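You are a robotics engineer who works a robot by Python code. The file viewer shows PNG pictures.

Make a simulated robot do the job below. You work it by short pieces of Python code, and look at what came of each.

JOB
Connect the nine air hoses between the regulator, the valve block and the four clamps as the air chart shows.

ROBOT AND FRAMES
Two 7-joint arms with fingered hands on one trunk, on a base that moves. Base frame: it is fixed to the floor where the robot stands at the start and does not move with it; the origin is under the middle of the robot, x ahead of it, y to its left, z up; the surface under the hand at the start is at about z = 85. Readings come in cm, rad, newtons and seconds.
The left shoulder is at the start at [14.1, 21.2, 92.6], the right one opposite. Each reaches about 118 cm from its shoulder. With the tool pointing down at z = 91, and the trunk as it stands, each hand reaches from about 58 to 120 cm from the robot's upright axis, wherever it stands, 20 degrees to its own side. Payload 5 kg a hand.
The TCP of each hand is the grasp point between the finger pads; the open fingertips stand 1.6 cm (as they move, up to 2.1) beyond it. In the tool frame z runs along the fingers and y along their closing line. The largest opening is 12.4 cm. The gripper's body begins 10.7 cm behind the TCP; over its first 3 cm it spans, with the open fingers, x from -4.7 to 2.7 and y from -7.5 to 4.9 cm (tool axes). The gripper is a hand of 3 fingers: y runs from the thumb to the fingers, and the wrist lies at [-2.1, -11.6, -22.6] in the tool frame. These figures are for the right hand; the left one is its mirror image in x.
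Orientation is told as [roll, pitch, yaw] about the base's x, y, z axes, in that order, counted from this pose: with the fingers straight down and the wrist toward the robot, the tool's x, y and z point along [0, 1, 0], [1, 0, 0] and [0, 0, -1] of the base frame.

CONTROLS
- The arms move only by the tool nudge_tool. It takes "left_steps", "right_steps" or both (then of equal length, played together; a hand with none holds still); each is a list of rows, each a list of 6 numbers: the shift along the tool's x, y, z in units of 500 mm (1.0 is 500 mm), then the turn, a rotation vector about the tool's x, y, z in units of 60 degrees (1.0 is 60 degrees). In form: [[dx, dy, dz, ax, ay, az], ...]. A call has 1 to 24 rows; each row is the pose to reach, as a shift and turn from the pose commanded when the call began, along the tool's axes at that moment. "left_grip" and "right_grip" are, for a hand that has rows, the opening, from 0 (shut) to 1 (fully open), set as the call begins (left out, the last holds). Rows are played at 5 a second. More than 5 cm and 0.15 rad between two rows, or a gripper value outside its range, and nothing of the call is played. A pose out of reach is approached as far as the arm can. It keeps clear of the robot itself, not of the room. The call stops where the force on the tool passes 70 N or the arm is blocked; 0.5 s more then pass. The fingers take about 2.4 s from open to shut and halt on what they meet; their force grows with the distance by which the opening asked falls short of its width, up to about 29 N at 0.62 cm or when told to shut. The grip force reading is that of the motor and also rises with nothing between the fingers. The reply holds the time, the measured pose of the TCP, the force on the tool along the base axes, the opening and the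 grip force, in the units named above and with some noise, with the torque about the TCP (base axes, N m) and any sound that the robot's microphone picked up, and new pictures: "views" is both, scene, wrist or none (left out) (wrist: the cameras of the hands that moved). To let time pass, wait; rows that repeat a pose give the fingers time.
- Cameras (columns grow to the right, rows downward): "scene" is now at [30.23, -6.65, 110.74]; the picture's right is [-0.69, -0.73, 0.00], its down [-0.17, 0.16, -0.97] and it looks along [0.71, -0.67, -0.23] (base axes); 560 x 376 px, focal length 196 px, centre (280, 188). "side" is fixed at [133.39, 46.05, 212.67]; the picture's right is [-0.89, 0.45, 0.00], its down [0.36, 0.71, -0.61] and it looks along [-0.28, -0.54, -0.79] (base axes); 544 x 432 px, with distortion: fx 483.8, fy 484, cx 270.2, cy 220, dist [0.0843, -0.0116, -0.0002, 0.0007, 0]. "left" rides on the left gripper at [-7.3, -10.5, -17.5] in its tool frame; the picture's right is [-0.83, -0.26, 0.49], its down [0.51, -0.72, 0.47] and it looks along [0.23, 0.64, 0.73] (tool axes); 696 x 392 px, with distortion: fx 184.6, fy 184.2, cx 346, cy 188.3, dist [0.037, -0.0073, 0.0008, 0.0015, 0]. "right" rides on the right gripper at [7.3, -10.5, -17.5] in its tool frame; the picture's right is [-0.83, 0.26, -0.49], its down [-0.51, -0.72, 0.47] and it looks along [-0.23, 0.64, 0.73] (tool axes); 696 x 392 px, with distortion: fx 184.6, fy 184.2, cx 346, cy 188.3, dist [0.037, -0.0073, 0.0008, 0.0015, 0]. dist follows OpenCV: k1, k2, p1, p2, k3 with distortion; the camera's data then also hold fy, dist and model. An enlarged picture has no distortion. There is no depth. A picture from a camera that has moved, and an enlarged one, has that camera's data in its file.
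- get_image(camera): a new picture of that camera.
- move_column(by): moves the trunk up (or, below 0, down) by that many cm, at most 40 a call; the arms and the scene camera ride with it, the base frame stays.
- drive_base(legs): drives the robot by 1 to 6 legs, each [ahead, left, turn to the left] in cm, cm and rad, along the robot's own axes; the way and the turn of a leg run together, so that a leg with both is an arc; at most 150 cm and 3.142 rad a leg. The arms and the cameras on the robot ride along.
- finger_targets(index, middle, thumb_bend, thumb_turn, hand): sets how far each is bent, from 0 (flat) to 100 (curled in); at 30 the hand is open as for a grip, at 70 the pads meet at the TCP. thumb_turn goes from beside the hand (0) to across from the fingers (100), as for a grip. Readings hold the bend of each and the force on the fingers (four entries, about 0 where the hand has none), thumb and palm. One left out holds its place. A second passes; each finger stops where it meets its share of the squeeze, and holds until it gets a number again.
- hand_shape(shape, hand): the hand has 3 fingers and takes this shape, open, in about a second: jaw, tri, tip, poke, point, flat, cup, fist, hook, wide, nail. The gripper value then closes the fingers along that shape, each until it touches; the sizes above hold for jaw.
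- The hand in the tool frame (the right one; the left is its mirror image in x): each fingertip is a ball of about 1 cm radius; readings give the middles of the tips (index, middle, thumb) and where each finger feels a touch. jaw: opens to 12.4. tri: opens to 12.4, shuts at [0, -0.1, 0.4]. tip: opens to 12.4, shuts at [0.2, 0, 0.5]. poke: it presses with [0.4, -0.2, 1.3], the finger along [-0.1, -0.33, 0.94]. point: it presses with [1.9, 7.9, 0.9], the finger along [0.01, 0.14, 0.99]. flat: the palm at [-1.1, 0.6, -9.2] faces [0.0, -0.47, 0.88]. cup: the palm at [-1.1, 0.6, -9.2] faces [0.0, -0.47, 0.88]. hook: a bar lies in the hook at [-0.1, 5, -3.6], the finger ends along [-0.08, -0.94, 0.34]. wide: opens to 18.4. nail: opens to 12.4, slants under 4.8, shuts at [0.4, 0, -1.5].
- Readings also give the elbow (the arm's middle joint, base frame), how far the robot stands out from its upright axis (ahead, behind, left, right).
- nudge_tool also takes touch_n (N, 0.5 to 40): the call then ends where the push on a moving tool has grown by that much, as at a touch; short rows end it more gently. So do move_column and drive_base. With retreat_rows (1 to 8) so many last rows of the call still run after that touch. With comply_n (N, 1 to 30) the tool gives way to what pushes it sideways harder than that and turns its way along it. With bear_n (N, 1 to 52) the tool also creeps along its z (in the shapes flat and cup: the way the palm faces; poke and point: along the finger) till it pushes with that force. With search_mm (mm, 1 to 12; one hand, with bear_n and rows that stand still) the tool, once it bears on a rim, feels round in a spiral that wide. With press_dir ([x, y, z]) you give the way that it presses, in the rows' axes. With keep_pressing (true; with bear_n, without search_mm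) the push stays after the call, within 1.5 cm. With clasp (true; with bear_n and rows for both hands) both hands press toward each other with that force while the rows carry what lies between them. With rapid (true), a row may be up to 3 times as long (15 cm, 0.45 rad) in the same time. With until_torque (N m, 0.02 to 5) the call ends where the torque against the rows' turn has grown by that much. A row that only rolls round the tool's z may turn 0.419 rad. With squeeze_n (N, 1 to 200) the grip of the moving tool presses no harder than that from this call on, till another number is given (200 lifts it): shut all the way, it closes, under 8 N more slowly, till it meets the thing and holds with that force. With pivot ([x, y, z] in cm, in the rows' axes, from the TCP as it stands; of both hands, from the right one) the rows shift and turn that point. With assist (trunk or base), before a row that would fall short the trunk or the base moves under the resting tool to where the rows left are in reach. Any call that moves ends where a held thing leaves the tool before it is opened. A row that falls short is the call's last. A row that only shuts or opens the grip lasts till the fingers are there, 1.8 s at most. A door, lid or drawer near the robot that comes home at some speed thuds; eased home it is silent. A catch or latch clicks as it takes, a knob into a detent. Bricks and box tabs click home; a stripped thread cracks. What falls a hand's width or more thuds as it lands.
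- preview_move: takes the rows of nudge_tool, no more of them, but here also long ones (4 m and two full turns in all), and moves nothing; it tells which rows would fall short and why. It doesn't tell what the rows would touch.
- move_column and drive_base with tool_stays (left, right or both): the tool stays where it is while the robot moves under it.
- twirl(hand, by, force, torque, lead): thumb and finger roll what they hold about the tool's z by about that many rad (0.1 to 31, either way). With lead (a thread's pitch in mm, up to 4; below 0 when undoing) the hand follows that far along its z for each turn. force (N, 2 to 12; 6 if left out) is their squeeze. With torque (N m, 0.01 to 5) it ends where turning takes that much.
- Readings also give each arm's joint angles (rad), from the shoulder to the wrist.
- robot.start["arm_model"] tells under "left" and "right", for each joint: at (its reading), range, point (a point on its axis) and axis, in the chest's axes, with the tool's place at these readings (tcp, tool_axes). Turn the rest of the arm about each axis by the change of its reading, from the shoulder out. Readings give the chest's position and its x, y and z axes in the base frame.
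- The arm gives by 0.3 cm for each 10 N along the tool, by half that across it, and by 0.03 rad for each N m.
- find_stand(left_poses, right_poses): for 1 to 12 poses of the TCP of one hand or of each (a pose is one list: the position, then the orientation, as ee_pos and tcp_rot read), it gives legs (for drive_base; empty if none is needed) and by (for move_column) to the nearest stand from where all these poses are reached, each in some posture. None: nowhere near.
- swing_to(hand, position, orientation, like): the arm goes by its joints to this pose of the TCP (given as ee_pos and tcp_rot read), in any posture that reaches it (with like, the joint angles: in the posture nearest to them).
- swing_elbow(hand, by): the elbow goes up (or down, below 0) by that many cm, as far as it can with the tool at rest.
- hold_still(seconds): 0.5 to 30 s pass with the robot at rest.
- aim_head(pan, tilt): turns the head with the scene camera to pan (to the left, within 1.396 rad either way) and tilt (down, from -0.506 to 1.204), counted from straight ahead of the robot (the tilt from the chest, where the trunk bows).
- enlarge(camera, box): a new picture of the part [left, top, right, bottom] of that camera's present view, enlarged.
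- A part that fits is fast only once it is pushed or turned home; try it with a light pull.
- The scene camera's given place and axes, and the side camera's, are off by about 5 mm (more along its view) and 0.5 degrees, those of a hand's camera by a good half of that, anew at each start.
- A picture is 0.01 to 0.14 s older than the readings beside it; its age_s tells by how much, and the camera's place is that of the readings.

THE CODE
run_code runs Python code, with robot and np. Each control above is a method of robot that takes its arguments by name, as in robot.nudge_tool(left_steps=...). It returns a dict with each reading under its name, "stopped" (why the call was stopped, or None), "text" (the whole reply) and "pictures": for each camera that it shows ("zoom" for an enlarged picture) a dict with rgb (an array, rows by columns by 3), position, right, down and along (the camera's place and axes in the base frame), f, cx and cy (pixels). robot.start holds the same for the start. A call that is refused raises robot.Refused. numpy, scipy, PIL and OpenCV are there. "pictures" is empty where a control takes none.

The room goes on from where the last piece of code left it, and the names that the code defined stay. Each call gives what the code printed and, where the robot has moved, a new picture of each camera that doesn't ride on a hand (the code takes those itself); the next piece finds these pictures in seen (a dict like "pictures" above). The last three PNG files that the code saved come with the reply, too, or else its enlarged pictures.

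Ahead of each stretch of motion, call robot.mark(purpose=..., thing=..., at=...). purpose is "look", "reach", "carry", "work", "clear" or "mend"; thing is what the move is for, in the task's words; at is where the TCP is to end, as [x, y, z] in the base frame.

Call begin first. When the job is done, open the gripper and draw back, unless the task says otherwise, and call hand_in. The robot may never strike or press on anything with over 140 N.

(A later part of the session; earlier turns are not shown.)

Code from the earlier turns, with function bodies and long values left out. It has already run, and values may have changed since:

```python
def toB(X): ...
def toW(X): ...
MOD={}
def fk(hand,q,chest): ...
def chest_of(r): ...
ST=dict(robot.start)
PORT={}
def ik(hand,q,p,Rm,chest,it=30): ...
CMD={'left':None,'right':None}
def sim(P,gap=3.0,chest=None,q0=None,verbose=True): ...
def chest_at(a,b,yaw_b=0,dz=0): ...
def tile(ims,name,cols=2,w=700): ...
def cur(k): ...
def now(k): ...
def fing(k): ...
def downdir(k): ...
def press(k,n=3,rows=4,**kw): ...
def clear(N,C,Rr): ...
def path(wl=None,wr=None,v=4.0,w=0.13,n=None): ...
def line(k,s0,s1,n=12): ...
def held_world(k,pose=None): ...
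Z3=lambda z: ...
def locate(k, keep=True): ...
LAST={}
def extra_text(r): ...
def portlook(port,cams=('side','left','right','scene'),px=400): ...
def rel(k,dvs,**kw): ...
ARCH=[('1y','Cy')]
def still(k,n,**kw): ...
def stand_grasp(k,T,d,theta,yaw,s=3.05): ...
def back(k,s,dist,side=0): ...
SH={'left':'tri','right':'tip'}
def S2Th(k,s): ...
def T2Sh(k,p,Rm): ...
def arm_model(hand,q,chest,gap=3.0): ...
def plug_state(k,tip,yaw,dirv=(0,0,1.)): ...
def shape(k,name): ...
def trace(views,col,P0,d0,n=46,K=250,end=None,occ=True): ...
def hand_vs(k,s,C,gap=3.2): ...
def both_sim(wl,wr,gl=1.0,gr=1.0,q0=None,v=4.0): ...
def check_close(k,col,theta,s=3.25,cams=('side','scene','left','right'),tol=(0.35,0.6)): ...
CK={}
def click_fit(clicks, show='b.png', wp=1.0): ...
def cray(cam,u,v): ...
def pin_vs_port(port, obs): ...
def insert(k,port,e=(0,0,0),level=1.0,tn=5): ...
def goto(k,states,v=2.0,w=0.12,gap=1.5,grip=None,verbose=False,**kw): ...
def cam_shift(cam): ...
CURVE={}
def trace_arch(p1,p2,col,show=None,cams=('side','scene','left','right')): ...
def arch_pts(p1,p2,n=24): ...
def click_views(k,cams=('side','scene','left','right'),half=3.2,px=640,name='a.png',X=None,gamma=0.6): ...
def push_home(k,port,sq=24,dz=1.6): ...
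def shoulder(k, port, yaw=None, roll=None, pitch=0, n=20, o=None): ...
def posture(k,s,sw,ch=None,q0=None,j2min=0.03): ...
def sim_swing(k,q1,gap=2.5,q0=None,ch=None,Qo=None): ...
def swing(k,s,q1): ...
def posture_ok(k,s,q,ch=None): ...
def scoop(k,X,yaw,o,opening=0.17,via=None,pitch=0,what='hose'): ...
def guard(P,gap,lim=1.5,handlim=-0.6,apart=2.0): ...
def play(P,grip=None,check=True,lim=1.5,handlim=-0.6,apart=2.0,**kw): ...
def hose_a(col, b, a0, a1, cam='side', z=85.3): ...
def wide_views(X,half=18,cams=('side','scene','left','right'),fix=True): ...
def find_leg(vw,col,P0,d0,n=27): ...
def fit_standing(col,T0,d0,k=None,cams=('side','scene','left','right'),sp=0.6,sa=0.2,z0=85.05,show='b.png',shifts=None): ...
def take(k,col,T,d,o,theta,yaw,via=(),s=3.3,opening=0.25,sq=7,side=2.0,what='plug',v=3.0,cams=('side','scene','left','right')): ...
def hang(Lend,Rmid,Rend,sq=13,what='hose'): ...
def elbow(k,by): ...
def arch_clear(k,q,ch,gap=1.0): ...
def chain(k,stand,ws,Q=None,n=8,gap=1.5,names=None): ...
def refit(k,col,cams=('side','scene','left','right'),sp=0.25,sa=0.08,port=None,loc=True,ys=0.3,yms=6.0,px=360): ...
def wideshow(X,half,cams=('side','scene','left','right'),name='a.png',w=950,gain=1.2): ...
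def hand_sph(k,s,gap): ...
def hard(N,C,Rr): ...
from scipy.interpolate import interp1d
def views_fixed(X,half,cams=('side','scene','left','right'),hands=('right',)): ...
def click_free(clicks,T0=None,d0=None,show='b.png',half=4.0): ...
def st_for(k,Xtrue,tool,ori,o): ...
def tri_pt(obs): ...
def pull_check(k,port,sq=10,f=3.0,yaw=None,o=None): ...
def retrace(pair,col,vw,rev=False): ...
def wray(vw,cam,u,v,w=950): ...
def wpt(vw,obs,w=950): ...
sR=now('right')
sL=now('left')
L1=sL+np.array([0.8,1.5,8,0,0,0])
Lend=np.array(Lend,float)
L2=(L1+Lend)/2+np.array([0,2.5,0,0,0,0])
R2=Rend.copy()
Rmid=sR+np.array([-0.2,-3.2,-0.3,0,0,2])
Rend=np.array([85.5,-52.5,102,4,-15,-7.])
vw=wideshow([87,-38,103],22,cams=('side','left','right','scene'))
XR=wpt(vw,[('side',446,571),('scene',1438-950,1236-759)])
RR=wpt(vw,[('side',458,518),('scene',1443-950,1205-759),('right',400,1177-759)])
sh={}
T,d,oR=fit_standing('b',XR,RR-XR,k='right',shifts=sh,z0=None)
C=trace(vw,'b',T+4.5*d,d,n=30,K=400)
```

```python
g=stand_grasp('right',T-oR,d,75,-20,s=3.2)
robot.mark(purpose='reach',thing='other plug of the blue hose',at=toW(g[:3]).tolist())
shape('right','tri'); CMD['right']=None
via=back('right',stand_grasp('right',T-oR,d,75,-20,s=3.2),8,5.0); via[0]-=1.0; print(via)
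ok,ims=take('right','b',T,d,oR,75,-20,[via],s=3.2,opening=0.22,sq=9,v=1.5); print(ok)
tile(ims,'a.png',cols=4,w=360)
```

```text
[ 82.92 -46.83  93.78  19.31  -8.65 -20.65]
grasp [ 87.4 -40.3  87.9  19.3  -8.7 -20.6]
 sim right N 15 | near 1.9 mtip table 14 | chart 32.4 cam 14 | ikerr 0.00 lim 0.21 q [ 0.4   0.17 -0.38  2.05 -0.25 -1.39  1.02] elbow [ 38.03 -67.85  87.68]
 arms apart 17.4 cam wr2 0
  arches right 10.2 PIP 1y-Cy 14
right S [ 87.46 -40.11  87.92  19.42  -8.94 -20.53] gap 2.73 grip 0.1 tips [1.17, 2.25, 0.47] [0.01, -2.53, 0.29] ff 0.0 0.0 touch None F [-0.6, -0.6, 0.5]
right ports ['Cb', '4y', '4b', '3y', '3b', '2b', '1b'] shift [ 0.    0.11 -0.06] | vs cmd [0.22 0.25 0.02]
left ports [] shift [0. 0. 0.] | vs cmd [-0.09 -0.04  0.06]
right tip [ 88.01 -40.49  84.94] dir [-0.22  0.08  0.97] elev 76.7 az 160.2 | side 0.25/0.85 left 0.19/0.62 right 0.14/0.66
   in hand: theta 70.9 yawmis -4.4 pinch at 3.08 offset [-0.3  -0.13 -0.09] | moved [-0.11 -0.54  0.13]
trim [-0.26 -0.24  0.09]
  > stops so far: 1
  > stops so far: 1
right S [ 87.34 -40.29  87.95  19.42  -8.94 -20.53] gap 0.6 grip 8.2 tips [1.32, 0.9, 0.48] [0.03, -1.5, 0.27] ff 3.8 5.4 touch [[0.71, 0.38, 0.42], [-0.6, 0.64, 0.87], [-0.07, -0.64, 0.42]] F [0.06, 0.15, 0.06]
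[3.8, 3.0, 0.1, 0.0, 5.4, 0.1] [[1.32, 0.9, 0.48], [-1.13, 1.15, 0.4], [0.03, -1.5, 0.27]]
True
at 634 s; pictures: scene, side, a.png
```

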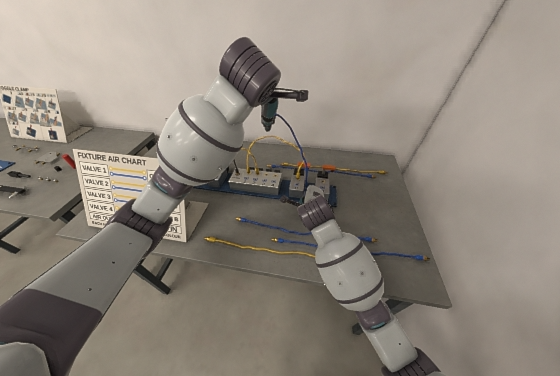

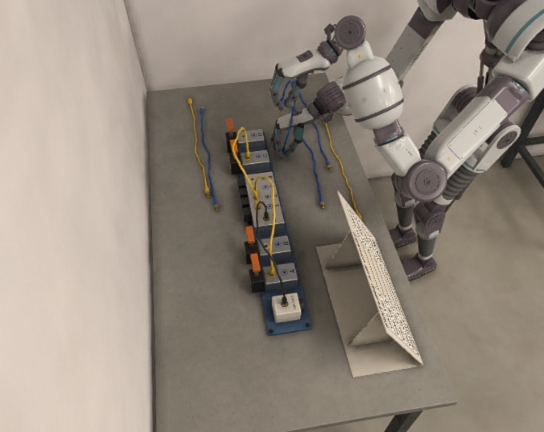

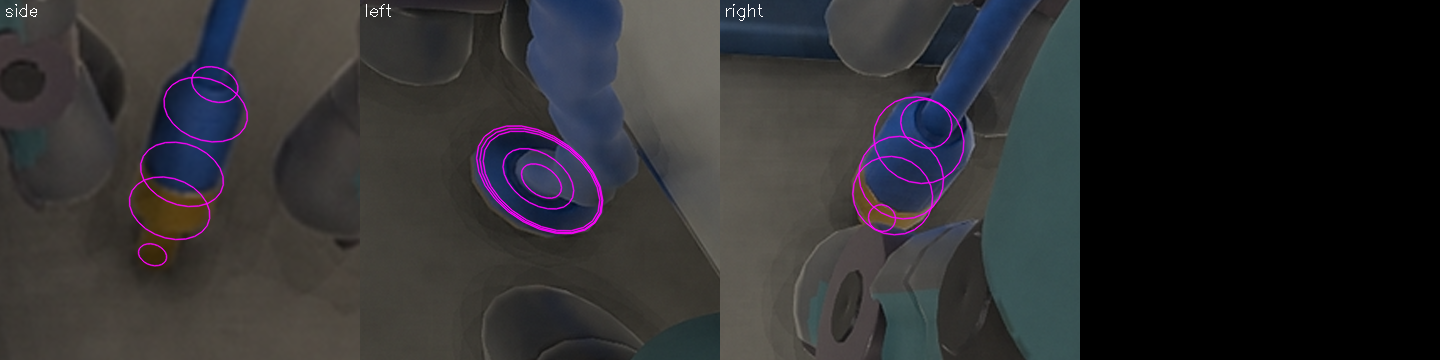

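```python
def legs_clear(N,C,Rr):
    lo=(99,); hi=(99,)
    for ar in ARCH:
        Cv=CURVE[ar]; Cv=interp1d(np.arange(len(Cv)),Cv,axis=0)(np.arange(0,len(Cv)-0.99,0.5)); n=len(Cv); e=np.minimum(np.arange(n),n-1-np.arange(n))*0.5
        D=np.linalg.norm(C[:,None]-Cv[None],axis=2)-Rr[:,None]-0.3
        for m,name in ((e<=4.0,'lo'),(e>4.0,'hi')):
            Dm=D[:,m]; i,j=np.unravel_index(np.argmin(Dm),Dm.shape); v=(round(float(Dm[i,j]),1),N[i],'-'.join(ar))
            if name=='lo': lo=min(lo,v)
            else: hi=min(hi,v)
    return lo,hi
def port_scan(k,port,yaws,stand=None,roll=12,pitch=0,q0=None,dzs=((4.3,1),(3.15,0.3),(2.15,0.3))):
    ch=chest_of(ST) if stand is None else chest_at(*stand); sg=1 if k=='right' else -1; rng=MOD[k]['rng']
    for yaw in yaws:
        q=np.array(ST[k+'_joint angles'] if q0 is None else q0,float); s0=T2Sh(k,*fk(k,q,ch)[:2]); out=''
        for dz,fr in dzs:
            s=np.r_[PORT[port]+Z3(dz),sg*roll*fr,pitch,yaw]; s0[5]+=360*np.round((yaw-s0[5])/360)
            for p,Rm in line(k,s0,s,6): q,e=ik(k,q,p,Rm,ch)
            M=arm_model(k,q,ch,1.0); c=clear(*M); lo,hi=legs_clear(*M); s0=s
            out+=' | %s %s; lo %s %s; hi %s %s'%(c[0][0],c[0][2],lo[0],lo[2],hi[0],hi[1])
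        print(yaw,'chart',c[1][0],'e%.1f lim%.2f j2 %.2f'%(e,np.minimum(q-rng[:,0],rng[:,1]-q).min(),q[1]),out)
port_scan('left','2b',(-10,0,10,20,30,45,55,65,75,90))
print(); port_scan('left','2b',(0,20,30,45,55,65),pitch=-10)
```

```text
-10 chart 0.6 e0.0 lim0.70 j2 0.45  | -0.8 CHART; lo -0.1 2y-Ay; hi -1.9 palm1 | 0.8 CHART; lo -0.7 2y-Ay; hi -1.1 palm1 | 0.4 plug2y; lo -0.7 2y-Ay; hi -1.5 palm1
0 chart 2.1 e0.0 lim0.65 j2 0.43  | 0.8 CHART; lo -0.2 2y-Ay; hi -2.0 palm1 | 1.2 plug2y; lo -0.1 2y-Ay; hi -1.2 palm1 | 0.6 plug2y; lo -0.1 2y-Ay; hi -1.6 palm1
10 chart 3.5 e0.0 lim0.58 j2 0.40  | 1.6 plug2y; lo -0.5 2y-Ay; hi -1.9 palm1 | 1.0 plug2y; lo -0.7 2y-Ay; hi -1.3 palm1 | 0.4 plug2y; lo -0.8 2y-Ay; hi -1.5 palm1
20 chart 4.8 e0.0 lim0.50 j2 0.37  | 1.4 plug2y; lo -0.4 2y-Ay; hi -1.6 palm1 | 0.9 plug2y; lo -1.3 2y-Ay; hi -1.2 palm1 | 0.2 plug2y; lo -1.3 2y-Ay; hi -1.4 palm1
30 chart 6.2 e0.0 lim0.41 j2 0.33  | 1.2 plug2y; lo -0.1 2y-Ay; hi -1.1 palm1 | 0.7 plug2y; lo -0.8 2y-Ay; hi -1.3 prox | 0.1 plug2y; lo -0.7 2y-Ay; hi -1.1 palm1
45 chart 8.4 e0.0 lim0.28 j2 0.27  | 1.2 plug2y; lo 0.6 2y-Ay; hi -0.8 MCP | 0.6 plug2y; lo 0.2 2y-Ay; hi -1.1 MCP | 0.3 plug2y; lo 0.3 2y-Ay; hi -1.3 MCP
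55 chart 9.8 e0.0 lim0.19 j2 0.22  | 1.2 plug2y; lo 1.0 2y-Ay; hi -0.5 MCP | 0.6 plug2y; lo 0.7 1y-Cy; hi -1.1 MCP | 0.6 plug2y; lo 0.6 1y-Cy; hi -0.9 MCP
65 chart 10.6 e0.0 lim0.10 j2 0.17  | 1.3 plug2y; lo 1.3 2y-Ay; hi -0.1 MCP | 0.7 plug2y; lo 0.8 1y-Cy; hi -0.8 MCP | 0.7 plug2y; lo 0.7 1y-Cy; hi -0.4 MCP
75 chart 11.6 e0.0 lim0.02 j2 0.12  | 1.4 plug2y; lo 1.5 2y-Ay; hi 0.5 MCP | 0.9 plug2y; lo 1.2 1y-Cy; hi -0.3 MCP | 0.9 plug2y; lo 1.0 1y-Cy; hi 0.1 MCP
90 chart 6.5 e0.0 lim0.01 j2 0.34  | 1.7 plug2y; lo 1.9 2y-Ay; hi 1.3 MCP | 1.2 plug2y; lo 1.9 2y-Ay; hi 0.4 MCP | 1.1 valve; lo 1.8 1y-Cy; hi 0.9 MCP

0 chart 3.1 e0.0 lim0.77 j2 0.47  | 1.6 plug2y; lo 0.5 2y-Ay; hi -1.0 mMCP | 1.3 plug2y; lo 0.1 2y-Ay; hi -0.6 mMCP | 1.0 plug2y; lo 0.2 2y-Ay; hi -0.2 mMCP
20 chart 6.2 e0.0 lim0.62 j2 0.40  | 1.5 plug2y; lo 0.2 2y-Ay; hi -0.7 PIP | 0.9 plug2y; lo -0.6 2y-Ay; hi -0.7 PIP | 0.6 plug2y; lo -0.6 2y-Ay; hi -0.1 prox
30 chart 7.6 e0.0 lim0.50 j2 0.36  | 1.4 plug2y; lo 0.3 2y-Ay; hi -0.5 PIP | 0.8 plug2y; lo -0.6 2y-Ay; hi -0.7 PIP | 0.5 plug2y; lo -0.6 2y-Ay; hi -0.3 prox
45 chart 10.0 e0.0 lim0.33 j2 0.28  | 1.3 plug2y; lo 0.7 2y-Ay; hi 0.1 PIP | 0.6 plug2y; lo 0.0 2y-Ay; hi -0.3 prox | 0.6 plug2y; lo 0.1 2y-Ay; hi -0.1 prox
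55 chart 10.5 e0.0 lim0.22 j2 0.23  | 1.3 plug2y; lo 1.0 2y-Ay; hi 0.5 prox | 0.7 plug2y; lo 0.5 2y-Ay; hi -0.1 prox | 0.6 plug2y; lo 0.6 2y-Ay; hi 0.1 prox
65 chart 11.3 e0.0 lim0.12 j2 0.18  | 1.4 plug2y; lo 1.3 2y-Ay; hi 0.9 prox | 0.8 plug2y; lo 1.1 2y-Ay; hi 0.2 prox | 0.7 plug2y; lo 1.1 2y-Ay; hi 0.4 MCP
at 634 s; pictures: none, as the robot has not moved
```

```python
ims=refit('left','b',px=420); tile(ims,'a.png',cols=4,w=420)
oL=np.array([-0.15,-0.2,0.0])
hov=plug_state('left',PORT['2b']+Z3(1.1)-oL,52); print(hov)
sR=now('right')
wl=[[89,-24,113,-3,-15,22],hov+np.array([-4.0,-2.0,6.0,2,-5,-6]),hov+np.array([-1.2,-0.7,1.6,0,-1,-1]),hov]
wr=[sR+np.array([-0.5,-3,7,-4,-1,4]),[86,-49,102,9,-10,-8],[86.5,-50,103.5,8,-10,-6],[86.5,-50,104,8,-10,-6]]
P,Q=both_sim(wl,wr,gl=0.5,gr=0.5,v=3.2)
```

```text
left ports [] shift [0. 0. 0.] | vs cmd [-0.08 -0.05  0.04]
scene ports ['Dy', 'Db', 'Cb', '4y', '4b', '3y', '3b', '2b', '1b'] shift [ 0.01  0.07 -0.01]
left tip [ 91.43 -25.76 118.58] dir [-0.23 -0.21  0.95] elev 72.1 az -137.0 | side 0.21/0.62 scene 0.04/0.23 left 0.12/0.26
   in hand: theta 83.0 yawmis 2.3 pinch at 3.15 offset [ 0.07  0.09 -0.  ] | moved [ 0.03 -0.4   0.03]
[ 96.8  -17.89  95.38  -6.97  -2.27  52.  ]
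 sim left N 12 | near 1.0 tip plug2y 11 | chart 9.5 fa19 11 | ikerr 0.00 lim 0.11 q [ 0.95  0.25 -0.62  1.66 -0.05 -1.78  1.25] elbow [49.33 -5.92 99.45]
 sim right N 12 | near 2.4 mtip table 0 | chart 32.7 cam 0 | ikerr 0.00 lim 0.24 q [ 0.62  0.42 -0.28  2.27  0.13 -1.73  0.74] elbow [ 48.62 -77.58  93.82]
 arms apart 6.2 wr1 cam 5
  arches left -0.5 MCP 2y-Ay 11
  arches right 10.3 PIP 1y-Cy 0
at 634 s; pictures: a.png
```

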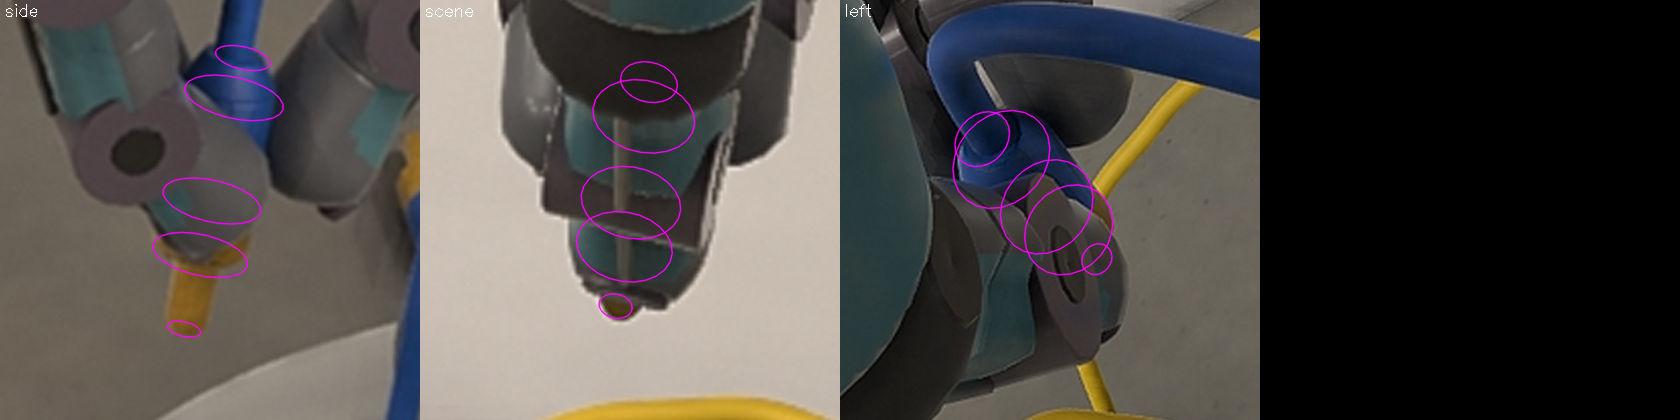

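```python
hov=plug_state('left',PORT['2b']+Z3(1.1)-oL,50)
wl=[[89,-24,113,-3,-18,20],hov+np.array([-4.0,-2.0,6.0,2,-8,-8]),hov+np.array([-1.2,-0.7,1.6,0,-2,-1]),hov]
P,Q=both_sim(wl,wr,gl=0.5,gr=0.5,v=3.0)
robot.mark(purpose='carry',thing='blue hose plug to valve 2',at=S2Th('left',hov)[0].tolist())
r=play(P); fing('left'); fing('right'); print(extra_text(r)); print(ST['left_joint angles'],toB(ST['left_elbow']))
click_views('left')
```

```text
sim left N 12 | near 1.0 tip plug2y 11 | chart 9.3 fa19 11 | ikerr 0.00 lim 0.17 q [ 0.94  0.25 -0.61  1.67 -0.04 -1.76  1.21] elbow [49.05 -5.76 99.28]
 sim right N 12 | near 2.4 mtip table 0 | chart 32.7 cam 0 | ikerr 0.00 lim 0.24 q [ 0.62  0.42 -0.28  2.27  0.13 -1.73  0.74] elbow [ 48.62 -77.58  93.82]
 arms apart 5.7 wr1 cam 5
  arches left -0.5 prox 2y-Ay 10
  arches right 10.3 PIP 1y-Cy 0
left S [ 96.87 -17.82  95.37  -7.05  -2.12  49.83] gap 0.27 grip 6.9 tips [-1.29, 1.14, 0.49] [-0.04, -1.4, 0.4] ff 3.6 6.4 touch [[-0.73, 0.71, 0.36], [0.56, 0.41, 0.79], [-0.1, -0.54, 0.37]] F [0.2, 0.0, 0.2]
right S [ 86.   -50.13 103.84   7.91  -9.63  -6.14] gap 0.47 grip 9.1 tips [1.23, 0.92, 0.6] [-0.01, -1.37, 0.31] ff 6.0 6.9 touch [[0.63, 0.42, 0.37], [-0.57, 0.57, 0.8], [-0.13, -0.66, 0.28]] F [1.1, -0.2, -0.4]
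stops so far: 1
[0.937, 0.248, -0.606, 1.662, -0.044, -1.752, 1.21] [48.89 -5.88 99.18]
left ports ['Cb', '4y', '4b', '3y', '3b'] shift [ 0.02 -0.05 -0.15] | vs cmd [ 0.09 -0.22 -0.07]
right ports ['Dy', 'Db', 'Cb', '4y', '4b', '3b'] shift [ 0.06 -0.1   0.09] | vs cmd [-0.34 -0.04 -0.19]
scene ports ['Dy', 'Db', 'Cb', 'Ab', '4y', '4b', '3y', '3b'] shift [-0.    0.07  0.  ]
['side', 'scene', 'left', 'right']
at 637 s; pictures: scene, side, a.png
```

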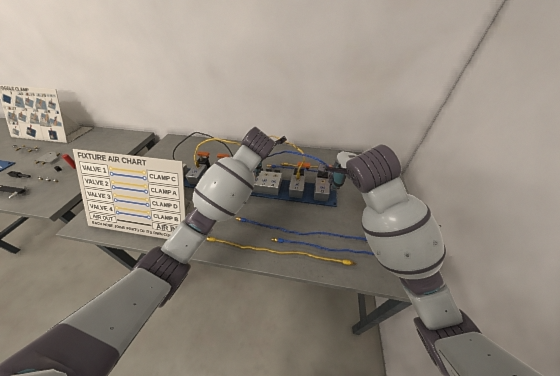

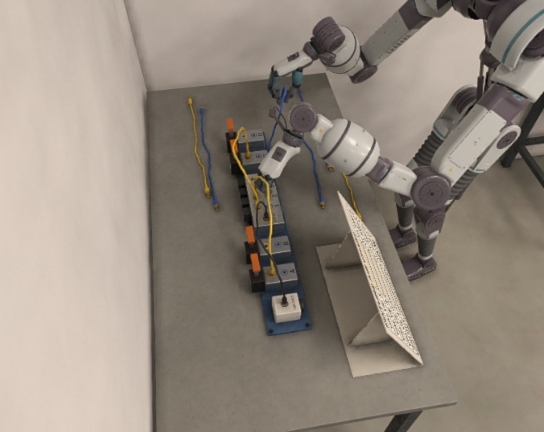

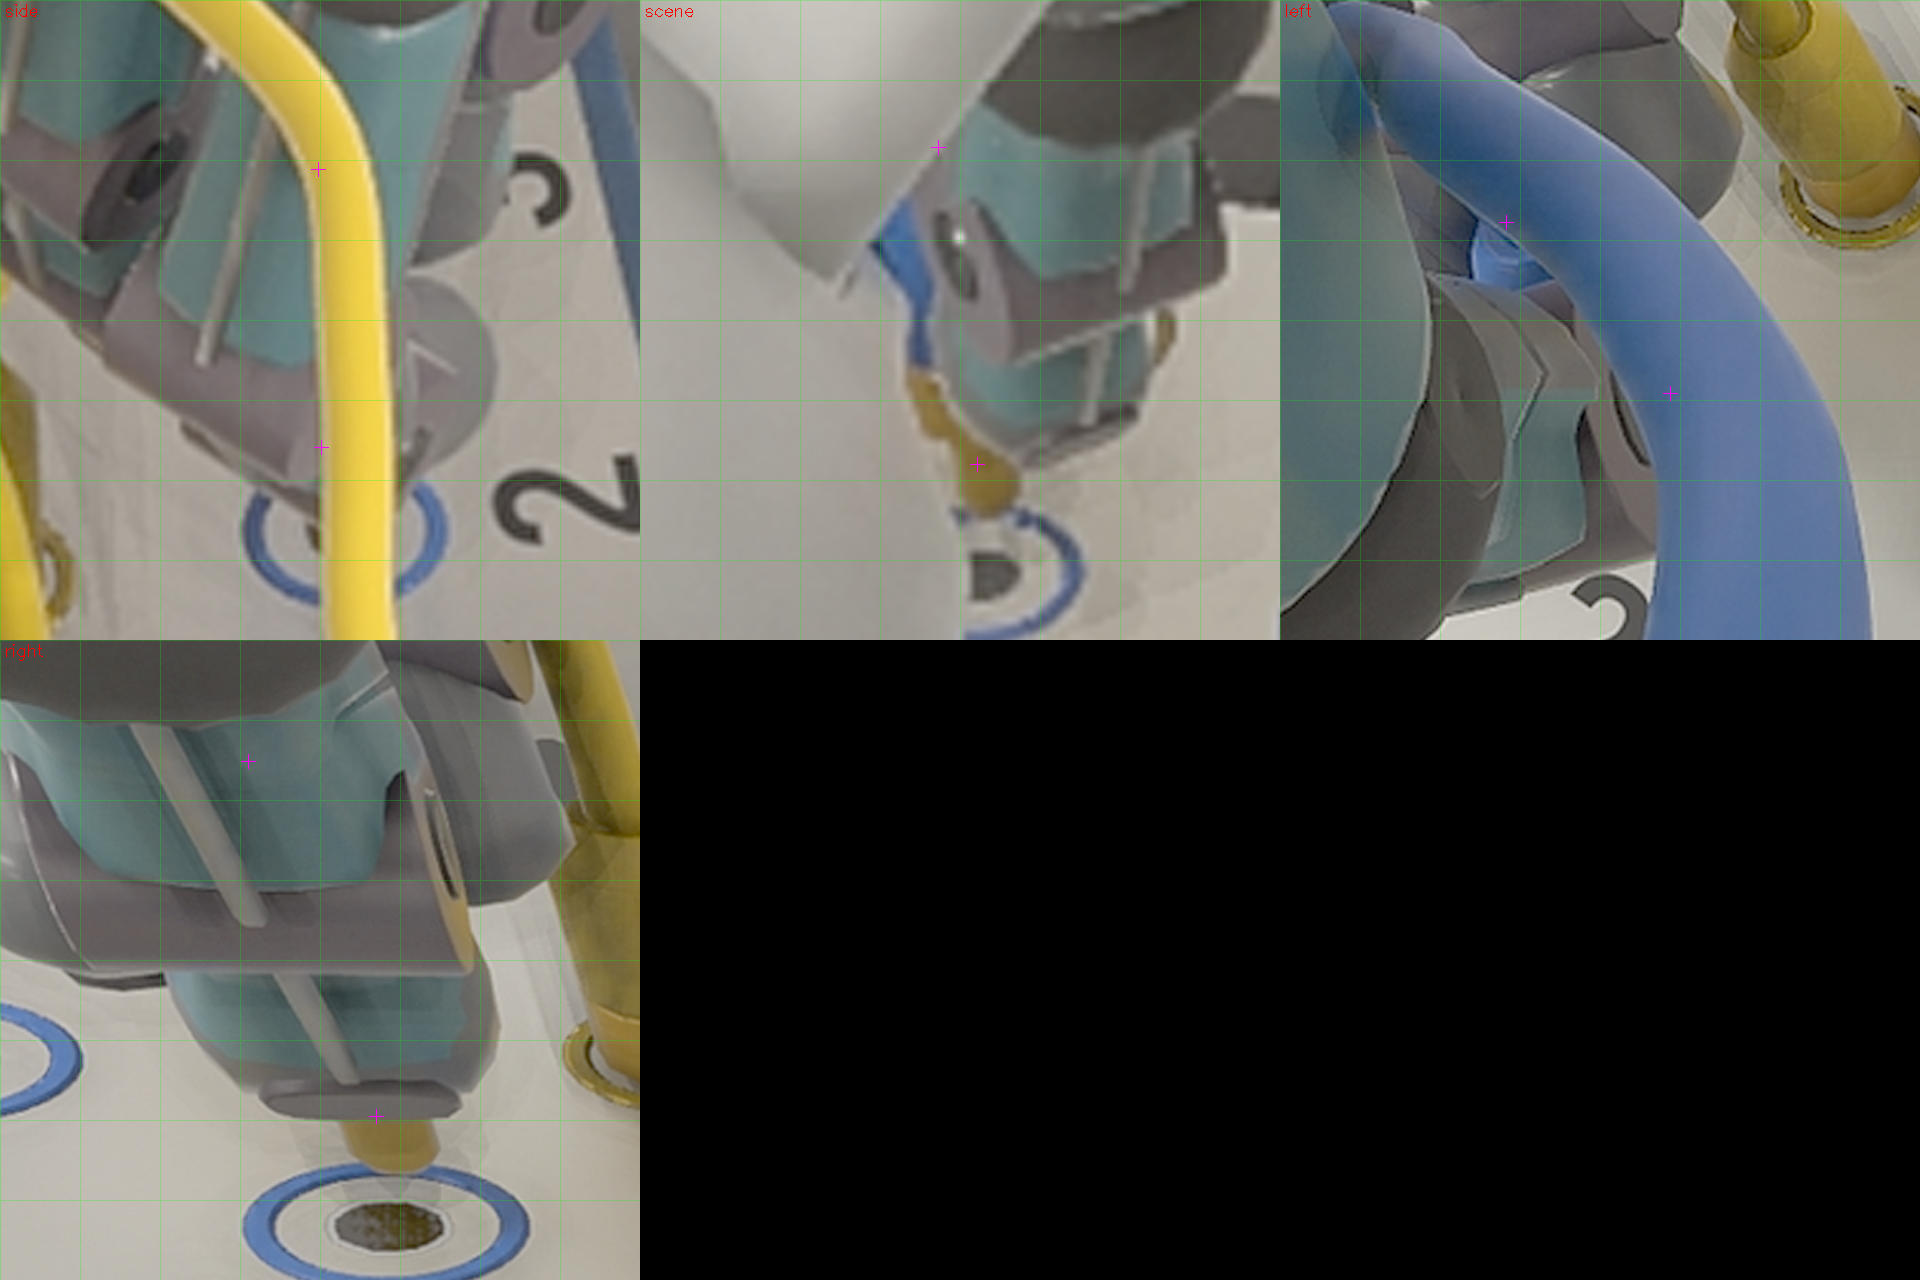

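```python
X=pin_vs_port('2b',[('scene',(347,484),(343,575)),('right',(393,494),(389,586))])
pose=CK['pose']; T0,d0=held_world('left',pose); print(T0-PORT['2b'],d0)
T=X-0.3*d0; print(T-PORT['2b'])
```

```text
scene port off [ 1. -1.]
   right port off [-1. -1.]
ball - port [ 0.3  -0.06  1.04] miss [0.03, 0.03]
[ 0.24 -0.02  1.03] [ 0. -0.  1.]
[ 0.3  -0.06  0.74]
at 637 s; pictures: none, as the robot has not moved
```

```python
LAST['left']=(PORT['2b']+np.array([0.28,-0.05,0.8]),d0,pose)
dep=insert('left','2b',tn=4,level=0.8)
tile(portlook('2b'),'a.png',cols=4,w=400)
def cage(k,port,roll=None,pitch=0,yaw=None,o=None,h=3.85):
    # loosen the tips just enough, rise to the taper with the plug still fenced in, and close on it
    s=now(k); yaw=s[5] if yaw is None else yaw; roll=(3 if k=='right' else -3) if roll is None else roll
    if o is None: pose,dx=locate(k,keep=False); o=toB(dx)
    tgt=st_for(k,PORT[port]+Z3(h),[0,0.15,0.42],[roll,pitch,yaw],o); CMD[k]=None
    robot.mark(purpose='work',thing='press the plug home in port '+port,at=(S2Th(k,tgt)[0]-Z3(0.9)).tolist())
    s0=cur(k); r=play({k:[S2Th(k,s0+(tgt-s0)*u) for u in (0.1,0.7,1.0)]},grip={k:0.08},check=False); fing(k)
    r=still(k,2,**{k+'_grip':0.004},squeeze_n=14); fing(k); ff=ST[k+'_finger forces']; print(ff,ST[k+'_fingertips'],'true z',round(now(k)[2]+o[2]-PORT[port][2],2))
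    return max(ff)>0.6
def seat(k,port,n=22):
    r=press(k,n=n,rows=6); t=extra_text(r); print('press',t); fing(k)
    for i in range(2):
        if 'snap' in t: return True
        if now(k)[2]<PORT[port][2]+2.7: print('too low'); return False
        F=toB(np.array(ST[k+'_mean force'])); h=np.linalg.norm(F[:2]); dv=np.r_[F[:2]/h*min(0.25,0.12*h),0] if h>0.9 else np.zeros(3)
        r=rel(k,[dv*0.6,dv,dv],bear_n=n+3,press_dir=downdir(k)); t=extra_text(r); fing(k)
    return 'snap' in t
```

```text
STOPPED stopped in row 10 (left hand): the force on the tool changed by as much as was asked; the commanded pose now lies on the row's line, as far along as the tool got
left S [ 96.62 -17.76  94.02  -7.05  -2.12  49.83] gap 0.18 grip 10.3 tips [-1.29, 1.14, 0.49] [-0.07, -1.28, 0.35] ff 6.7 9.2 touch [[-0.77, 0.76, 0.33], [0.54, 0.4, 0.61], [-0.18, -0.46, 0.4]] F [-0.5, -1.0, -1.0]
depth by the hand 0.55 stops so far: 1 | stopped in row 10 (left hand): the force o
at 639 s; pictures: scene, side, a.png
```

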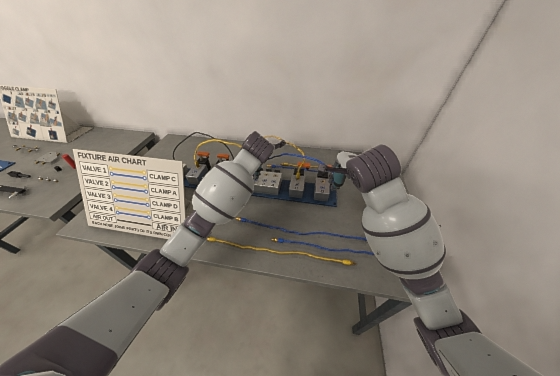

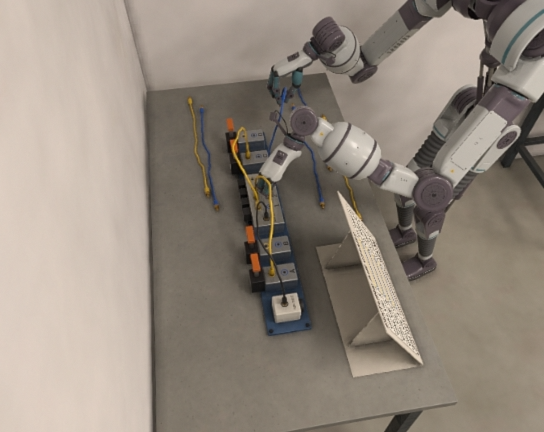

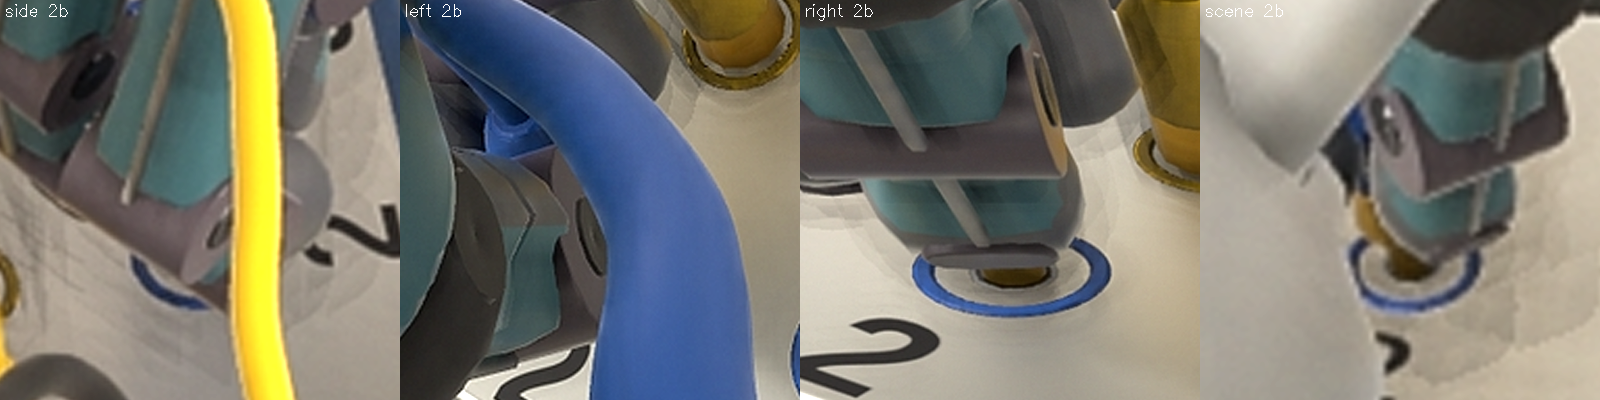

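```python
ok=cage('left','2b')
if ok: ok=seat('left','2b')
print(ok)
tile(portlook('2b'),'a.png',cols=4,w=400)
```

```text
left ports ['Cb', '4y', '4b', '3y', '3b'] shift [ 0.08 -0.01 -0.08] | vs cmd [-0.04 -0.21 -0.07]
left S [ 96.75 -17.83  95.05  -2.75  -0.29  49.89] gap 1.08 grip 0.0 tips [-1.16, 1.37, 0.55] [0.05, -1.63, 0.37] ff 0.0 0.1 touch None F [-0.8, 0.4, -0.4]
  > stops so far: 1
left S [ 96.73 -17.97  95.13  -2.75  -0.29  49.89] gap 0.3 grip 9.4 tips [-1.23, 1.09, 0.57] [0.18, -1.19, 0.31] ff 9.7 9.8 touch [[-0.74, 0.74, 0.53], [0.58, 0.19, 0.4], [-0.09, -0.35, 0.46]] F [0.25, 0.25, 0.65]
[9.7, 1.8, 0.1, 0.0, 9.8, 0.0] [[-1.23, 1.09, 0.57], [1.29, 0.53, 0.24], [0.18, -1.19, 0.31]] true z 3.92
press stops so far: 1
left S [ 96.62 -17.85  93.01  -2.92  -0.46  49.72] gap 0.01 grip 13.7 tips [-1.38, 1.1, 0.59] [0.2, -1.07, 0.32] ff 12.0 8.5 touch [[-0.95, 0.88, 0.59], [0.61, 0.37, 0.31], [0.24, -0.31, 0.27]] F [-0.28, -0.59, 4.98]
too low
False
at 643 s; pictures: scene, side, a.png
```

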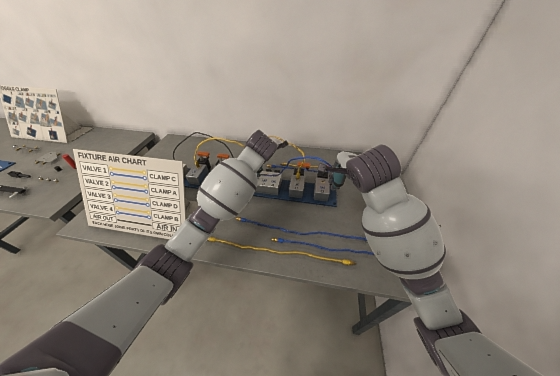

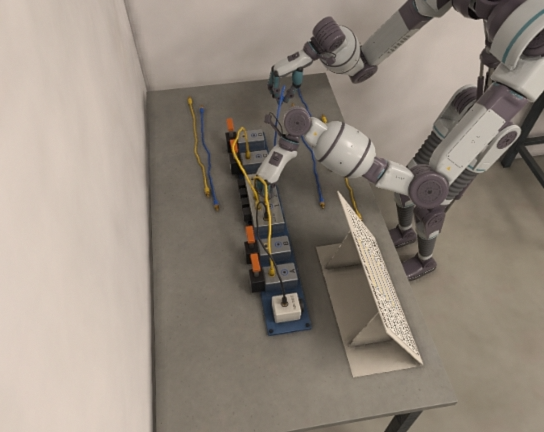

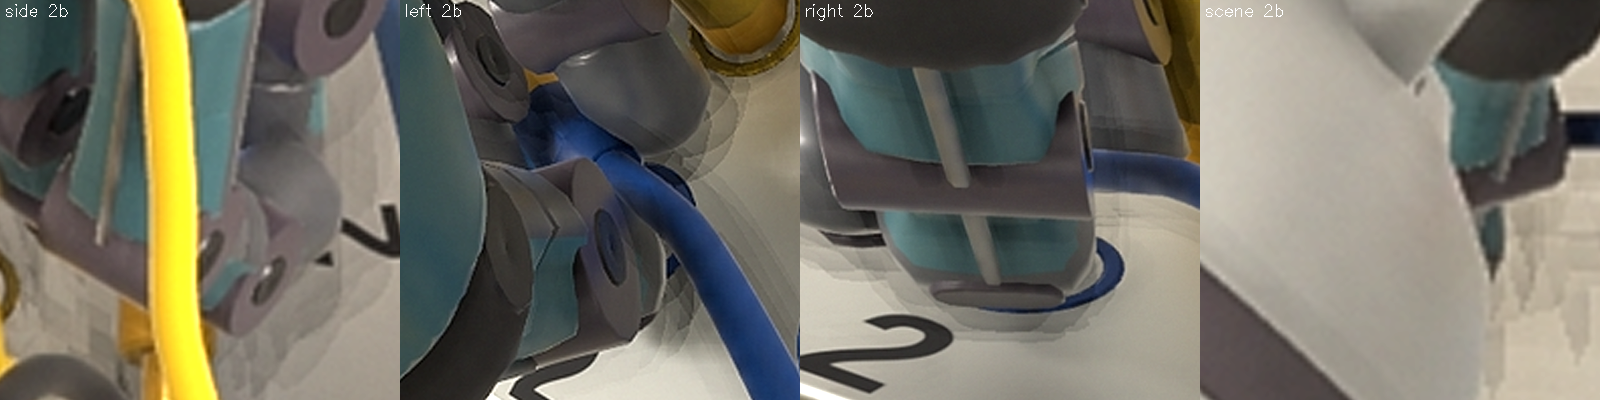

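```python
click_views('left',X=PORT['2b']+Z3(2.0),half=5.5)
vw=wideshow([93,-30,100],22,name='b.png')
```

```text
left ports ['Cb', '4y', '4b', '3y', '3b'] shift [-0.02  0.04 -0.15] | vs cmd [ 0.03 -0.2  -0.11]
right ports ['Dy', 'Db', 'Cb', '4y', '4b', '3b'] shift [-0.01  0.03 -0.01] | vs cmd [-0.38 -0.05 -0.11]
scene ports ['Dy', 'Db', 'Cb', 'Ab', '4b', '3b'] shift [-0.    0.07 -0.  ]
['side', 'scene', 'left', 'right']
['side', 'scene', 'left', 'right']
at 643 s; pictures: a.png, b.png
```

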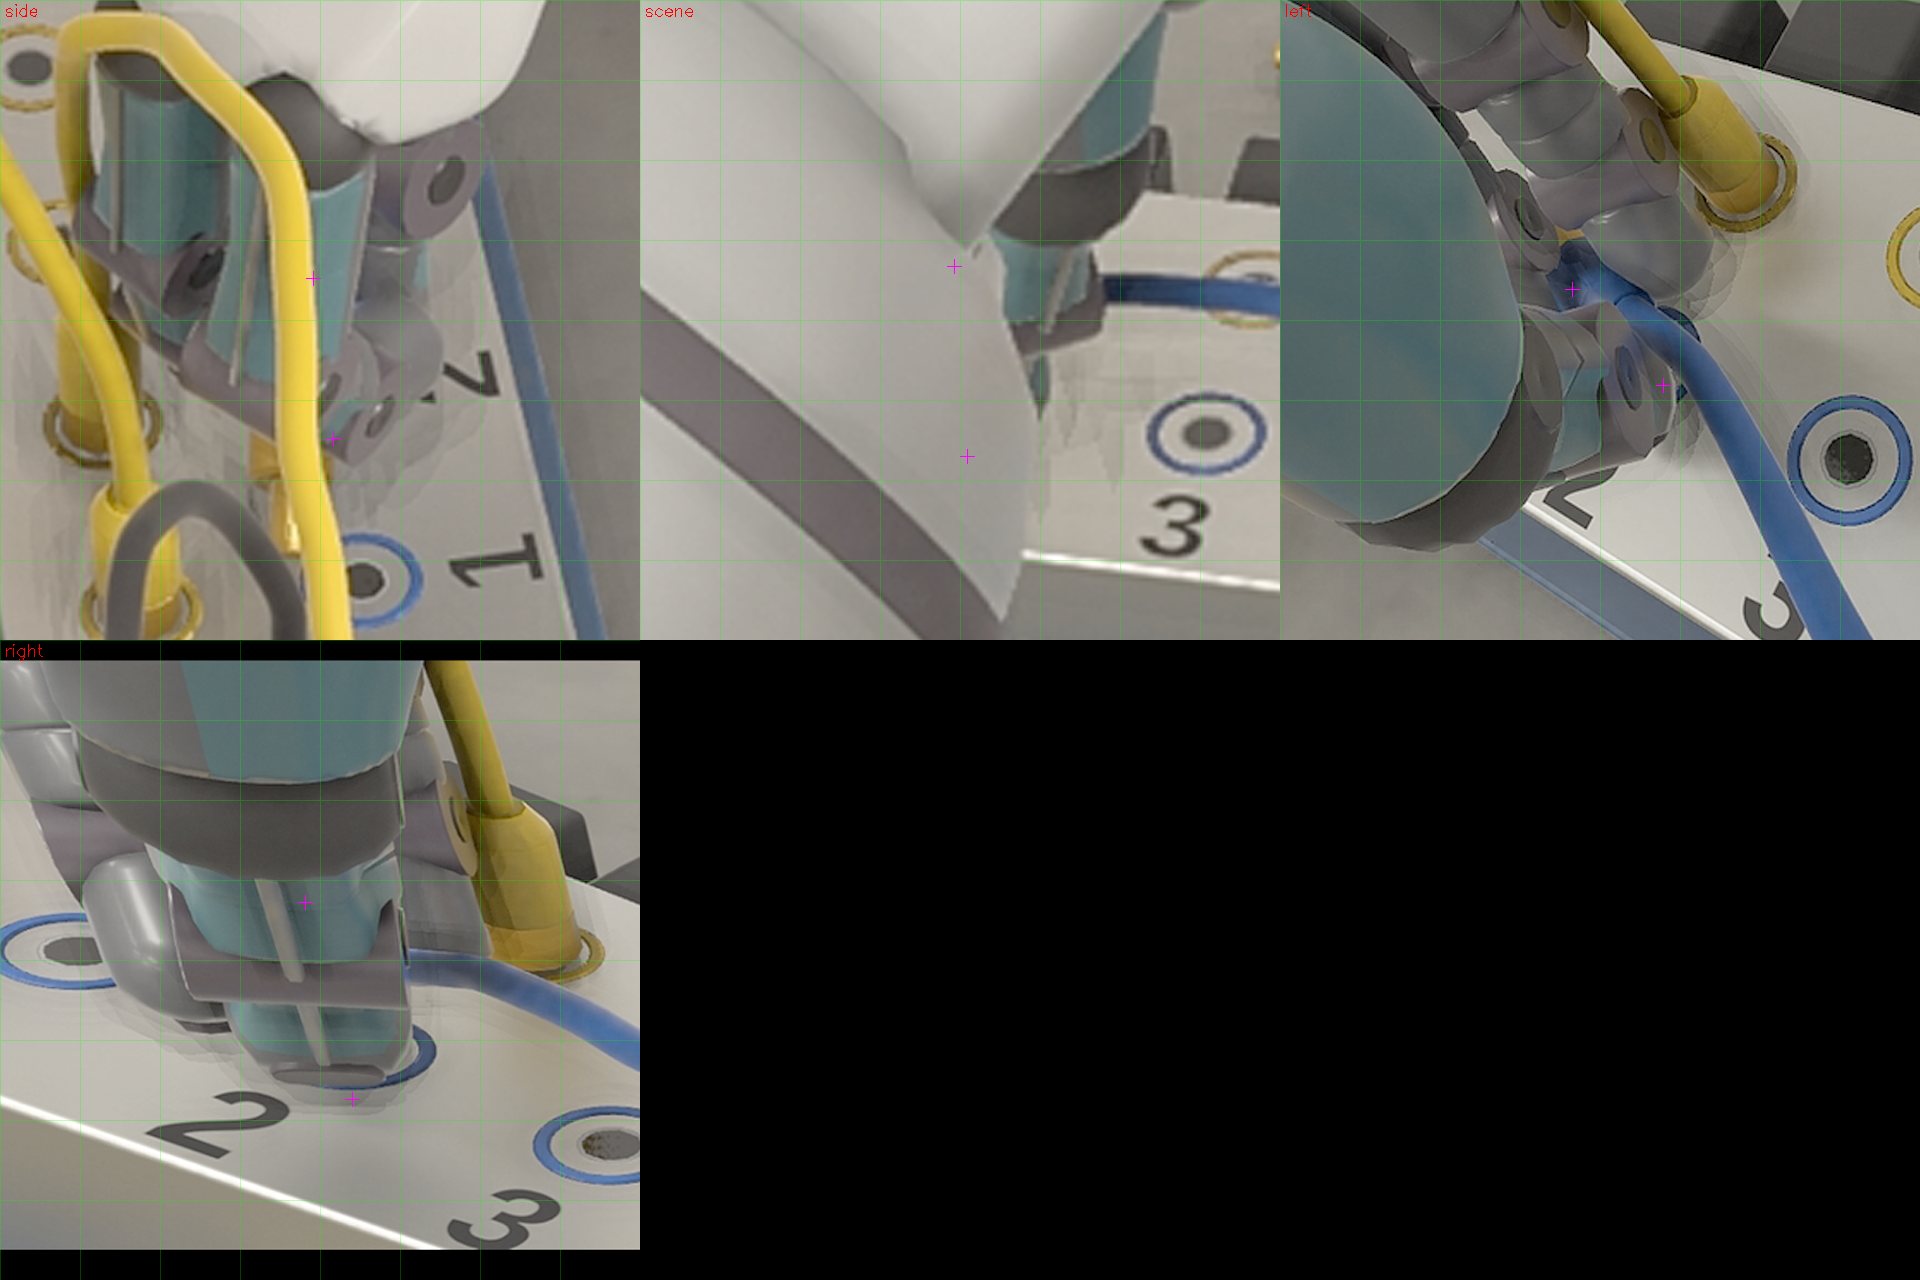

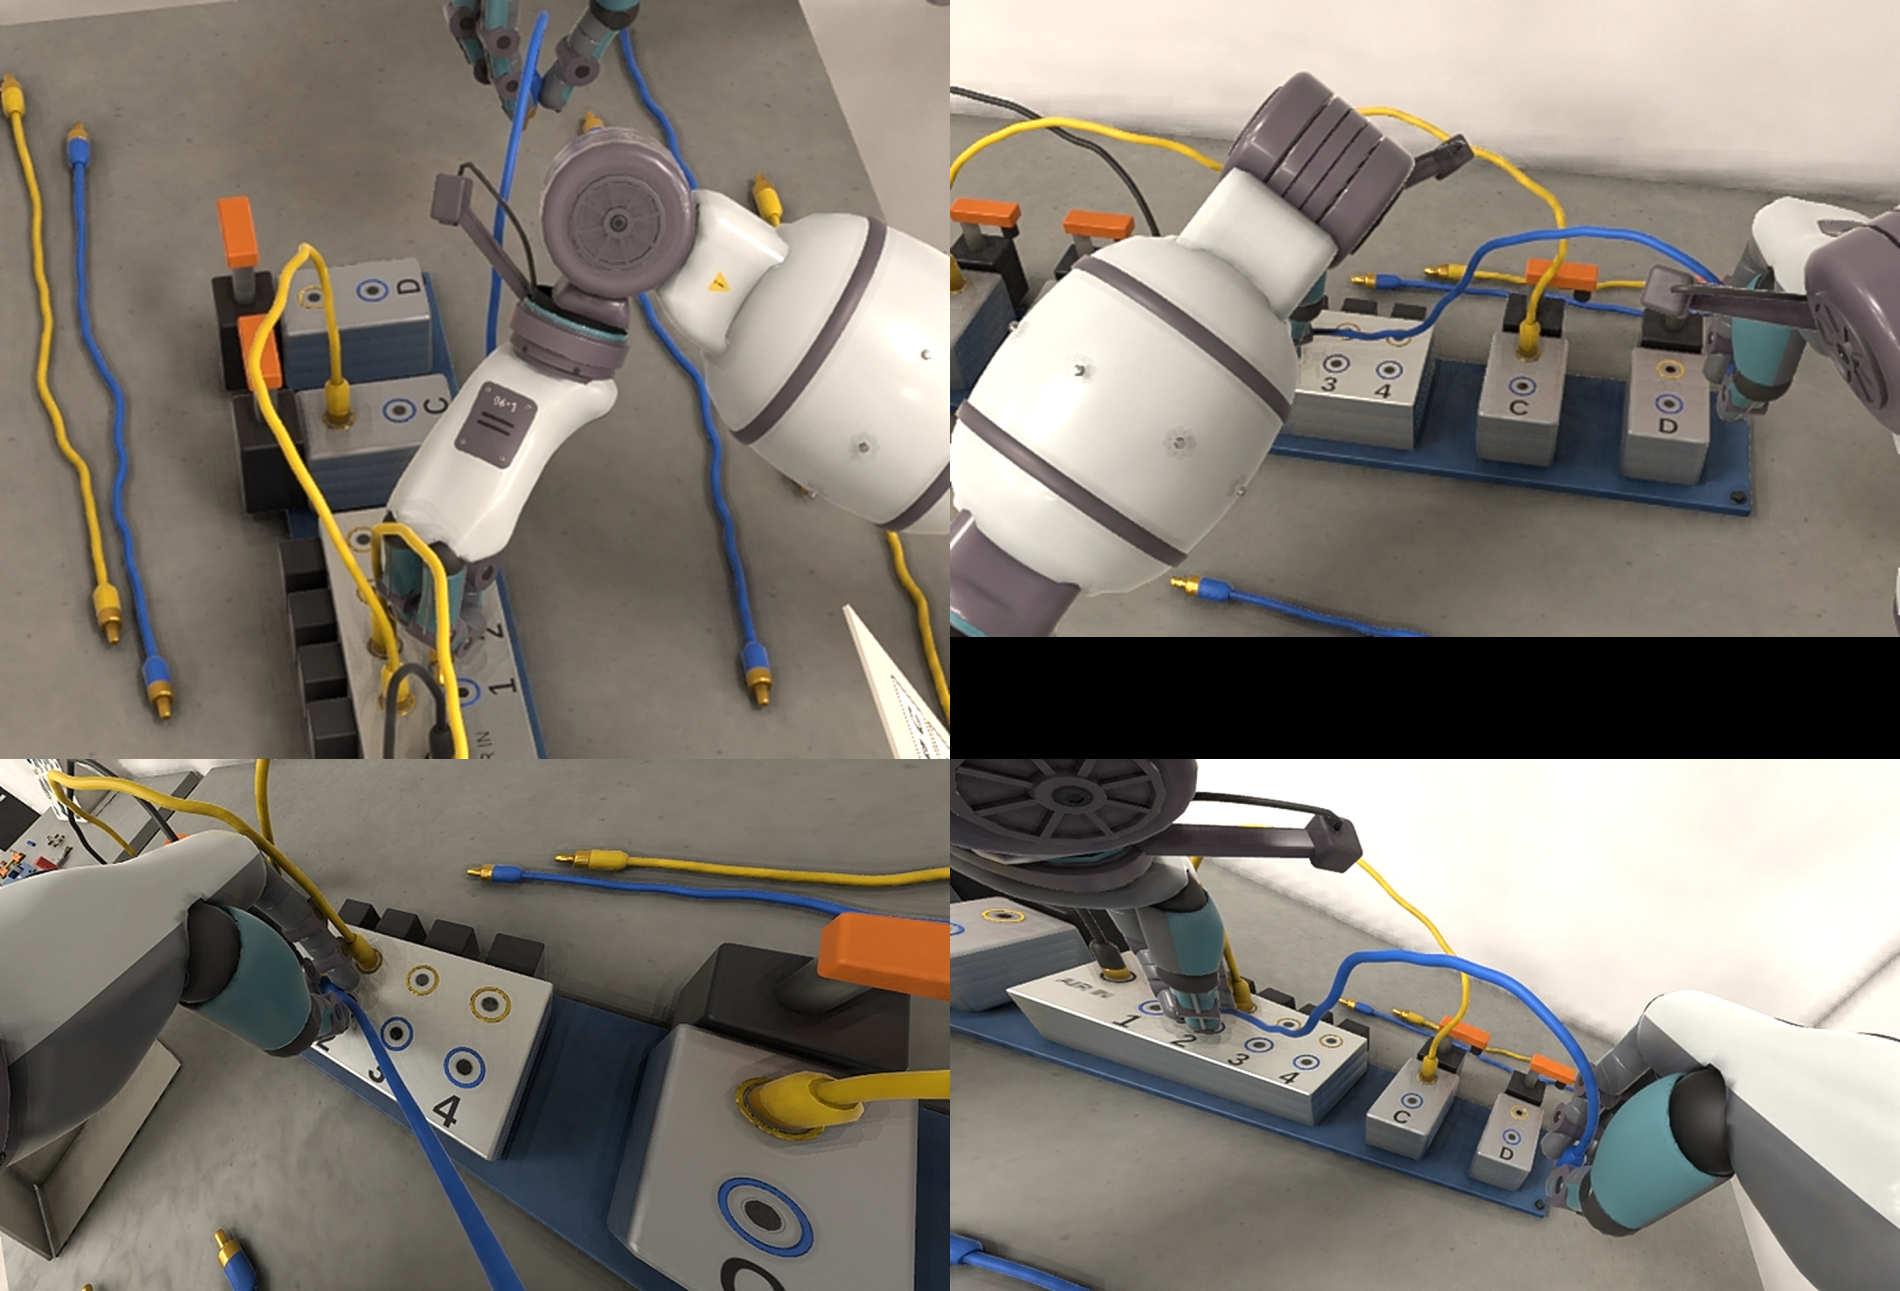

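```python
sL=now('left'); sR=now('right'); CMD['left']=None
wl=[sL+np.array([-0.6,-0.6,4,0,-3,-2]),[90,-23,97,-3,-8,30],[86.3,-26,90,-3,-5,12]]
wr=[sR+np.array([0.5,1,4,0,-3,0]),[88,-45,115,6,-20,-7],[89,-41,121.5,4,-22,-8]]
P,Q=both_sim(wl,wr,gl=0.5,gr=0.5,v=2.8)
hov=np.r_[PORT['2b']+Z3(4.3),-10,0,50]
P2,Q2=both_sim(wl+[hov+np.array([-4.5,-2.5,3,2,-6,-10]),hov],wr+[[95,-35,126,4,-22,-5],[99,-32,125.5,4,-22,0]],gl=0.5,gr=0.5,v=2.8)
```

```text
sim left N 9 | near 0.7 tip plug2y 0 | chart 9.4 fa19 0 | ikerr 0.00 lim 0.19 q [ 0.77  0.44 -0.75  1.96  0.16 -1.48  0.88] elbow [40.08  1.05 96.66]
 sim right N 9 | near 4.5 el2 table 3 | chart 38.8 cam 8 | ikerr 0.00 lim 0.02 q [ 1.02  0.26 -0.51  2.23 -0.1  -1.99  0.73] elbow [ 62.85 -67.24 102.31]
 arms apart 6.6 cam tIP 4
  arches left -1.0 MCP 2y-Ay 0
  arches right 16.9 tip 1y-Cy 0
 sim left N 18 | near 0.7 tip plug2y 0 | chart 8.7 fa19 17 | ikerr 0.00 lim 0.19 q [ 0.92  0.25 -0.58  1.68 -0.   -1.73  1.23] elbow [48.35 -5.53 98.83]
 sim right N 18 | near 4.5 el2 table 4 | chart 35.6 cam 17 | ikerr 0.00 lim 0.01 q [ 1.19  0.15 -0.52  1.9  -0.01 -1.78  0.67] elbow [ 67.35 -61.02 107.87]
 arms apart 6.5 cam tIP 5
  arches left -1.1 MCP 2y-Ay 0
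  arches right 16.9 tip 1y-Cy 0
at 643 s; pictures: none, as the robot has not moved
```

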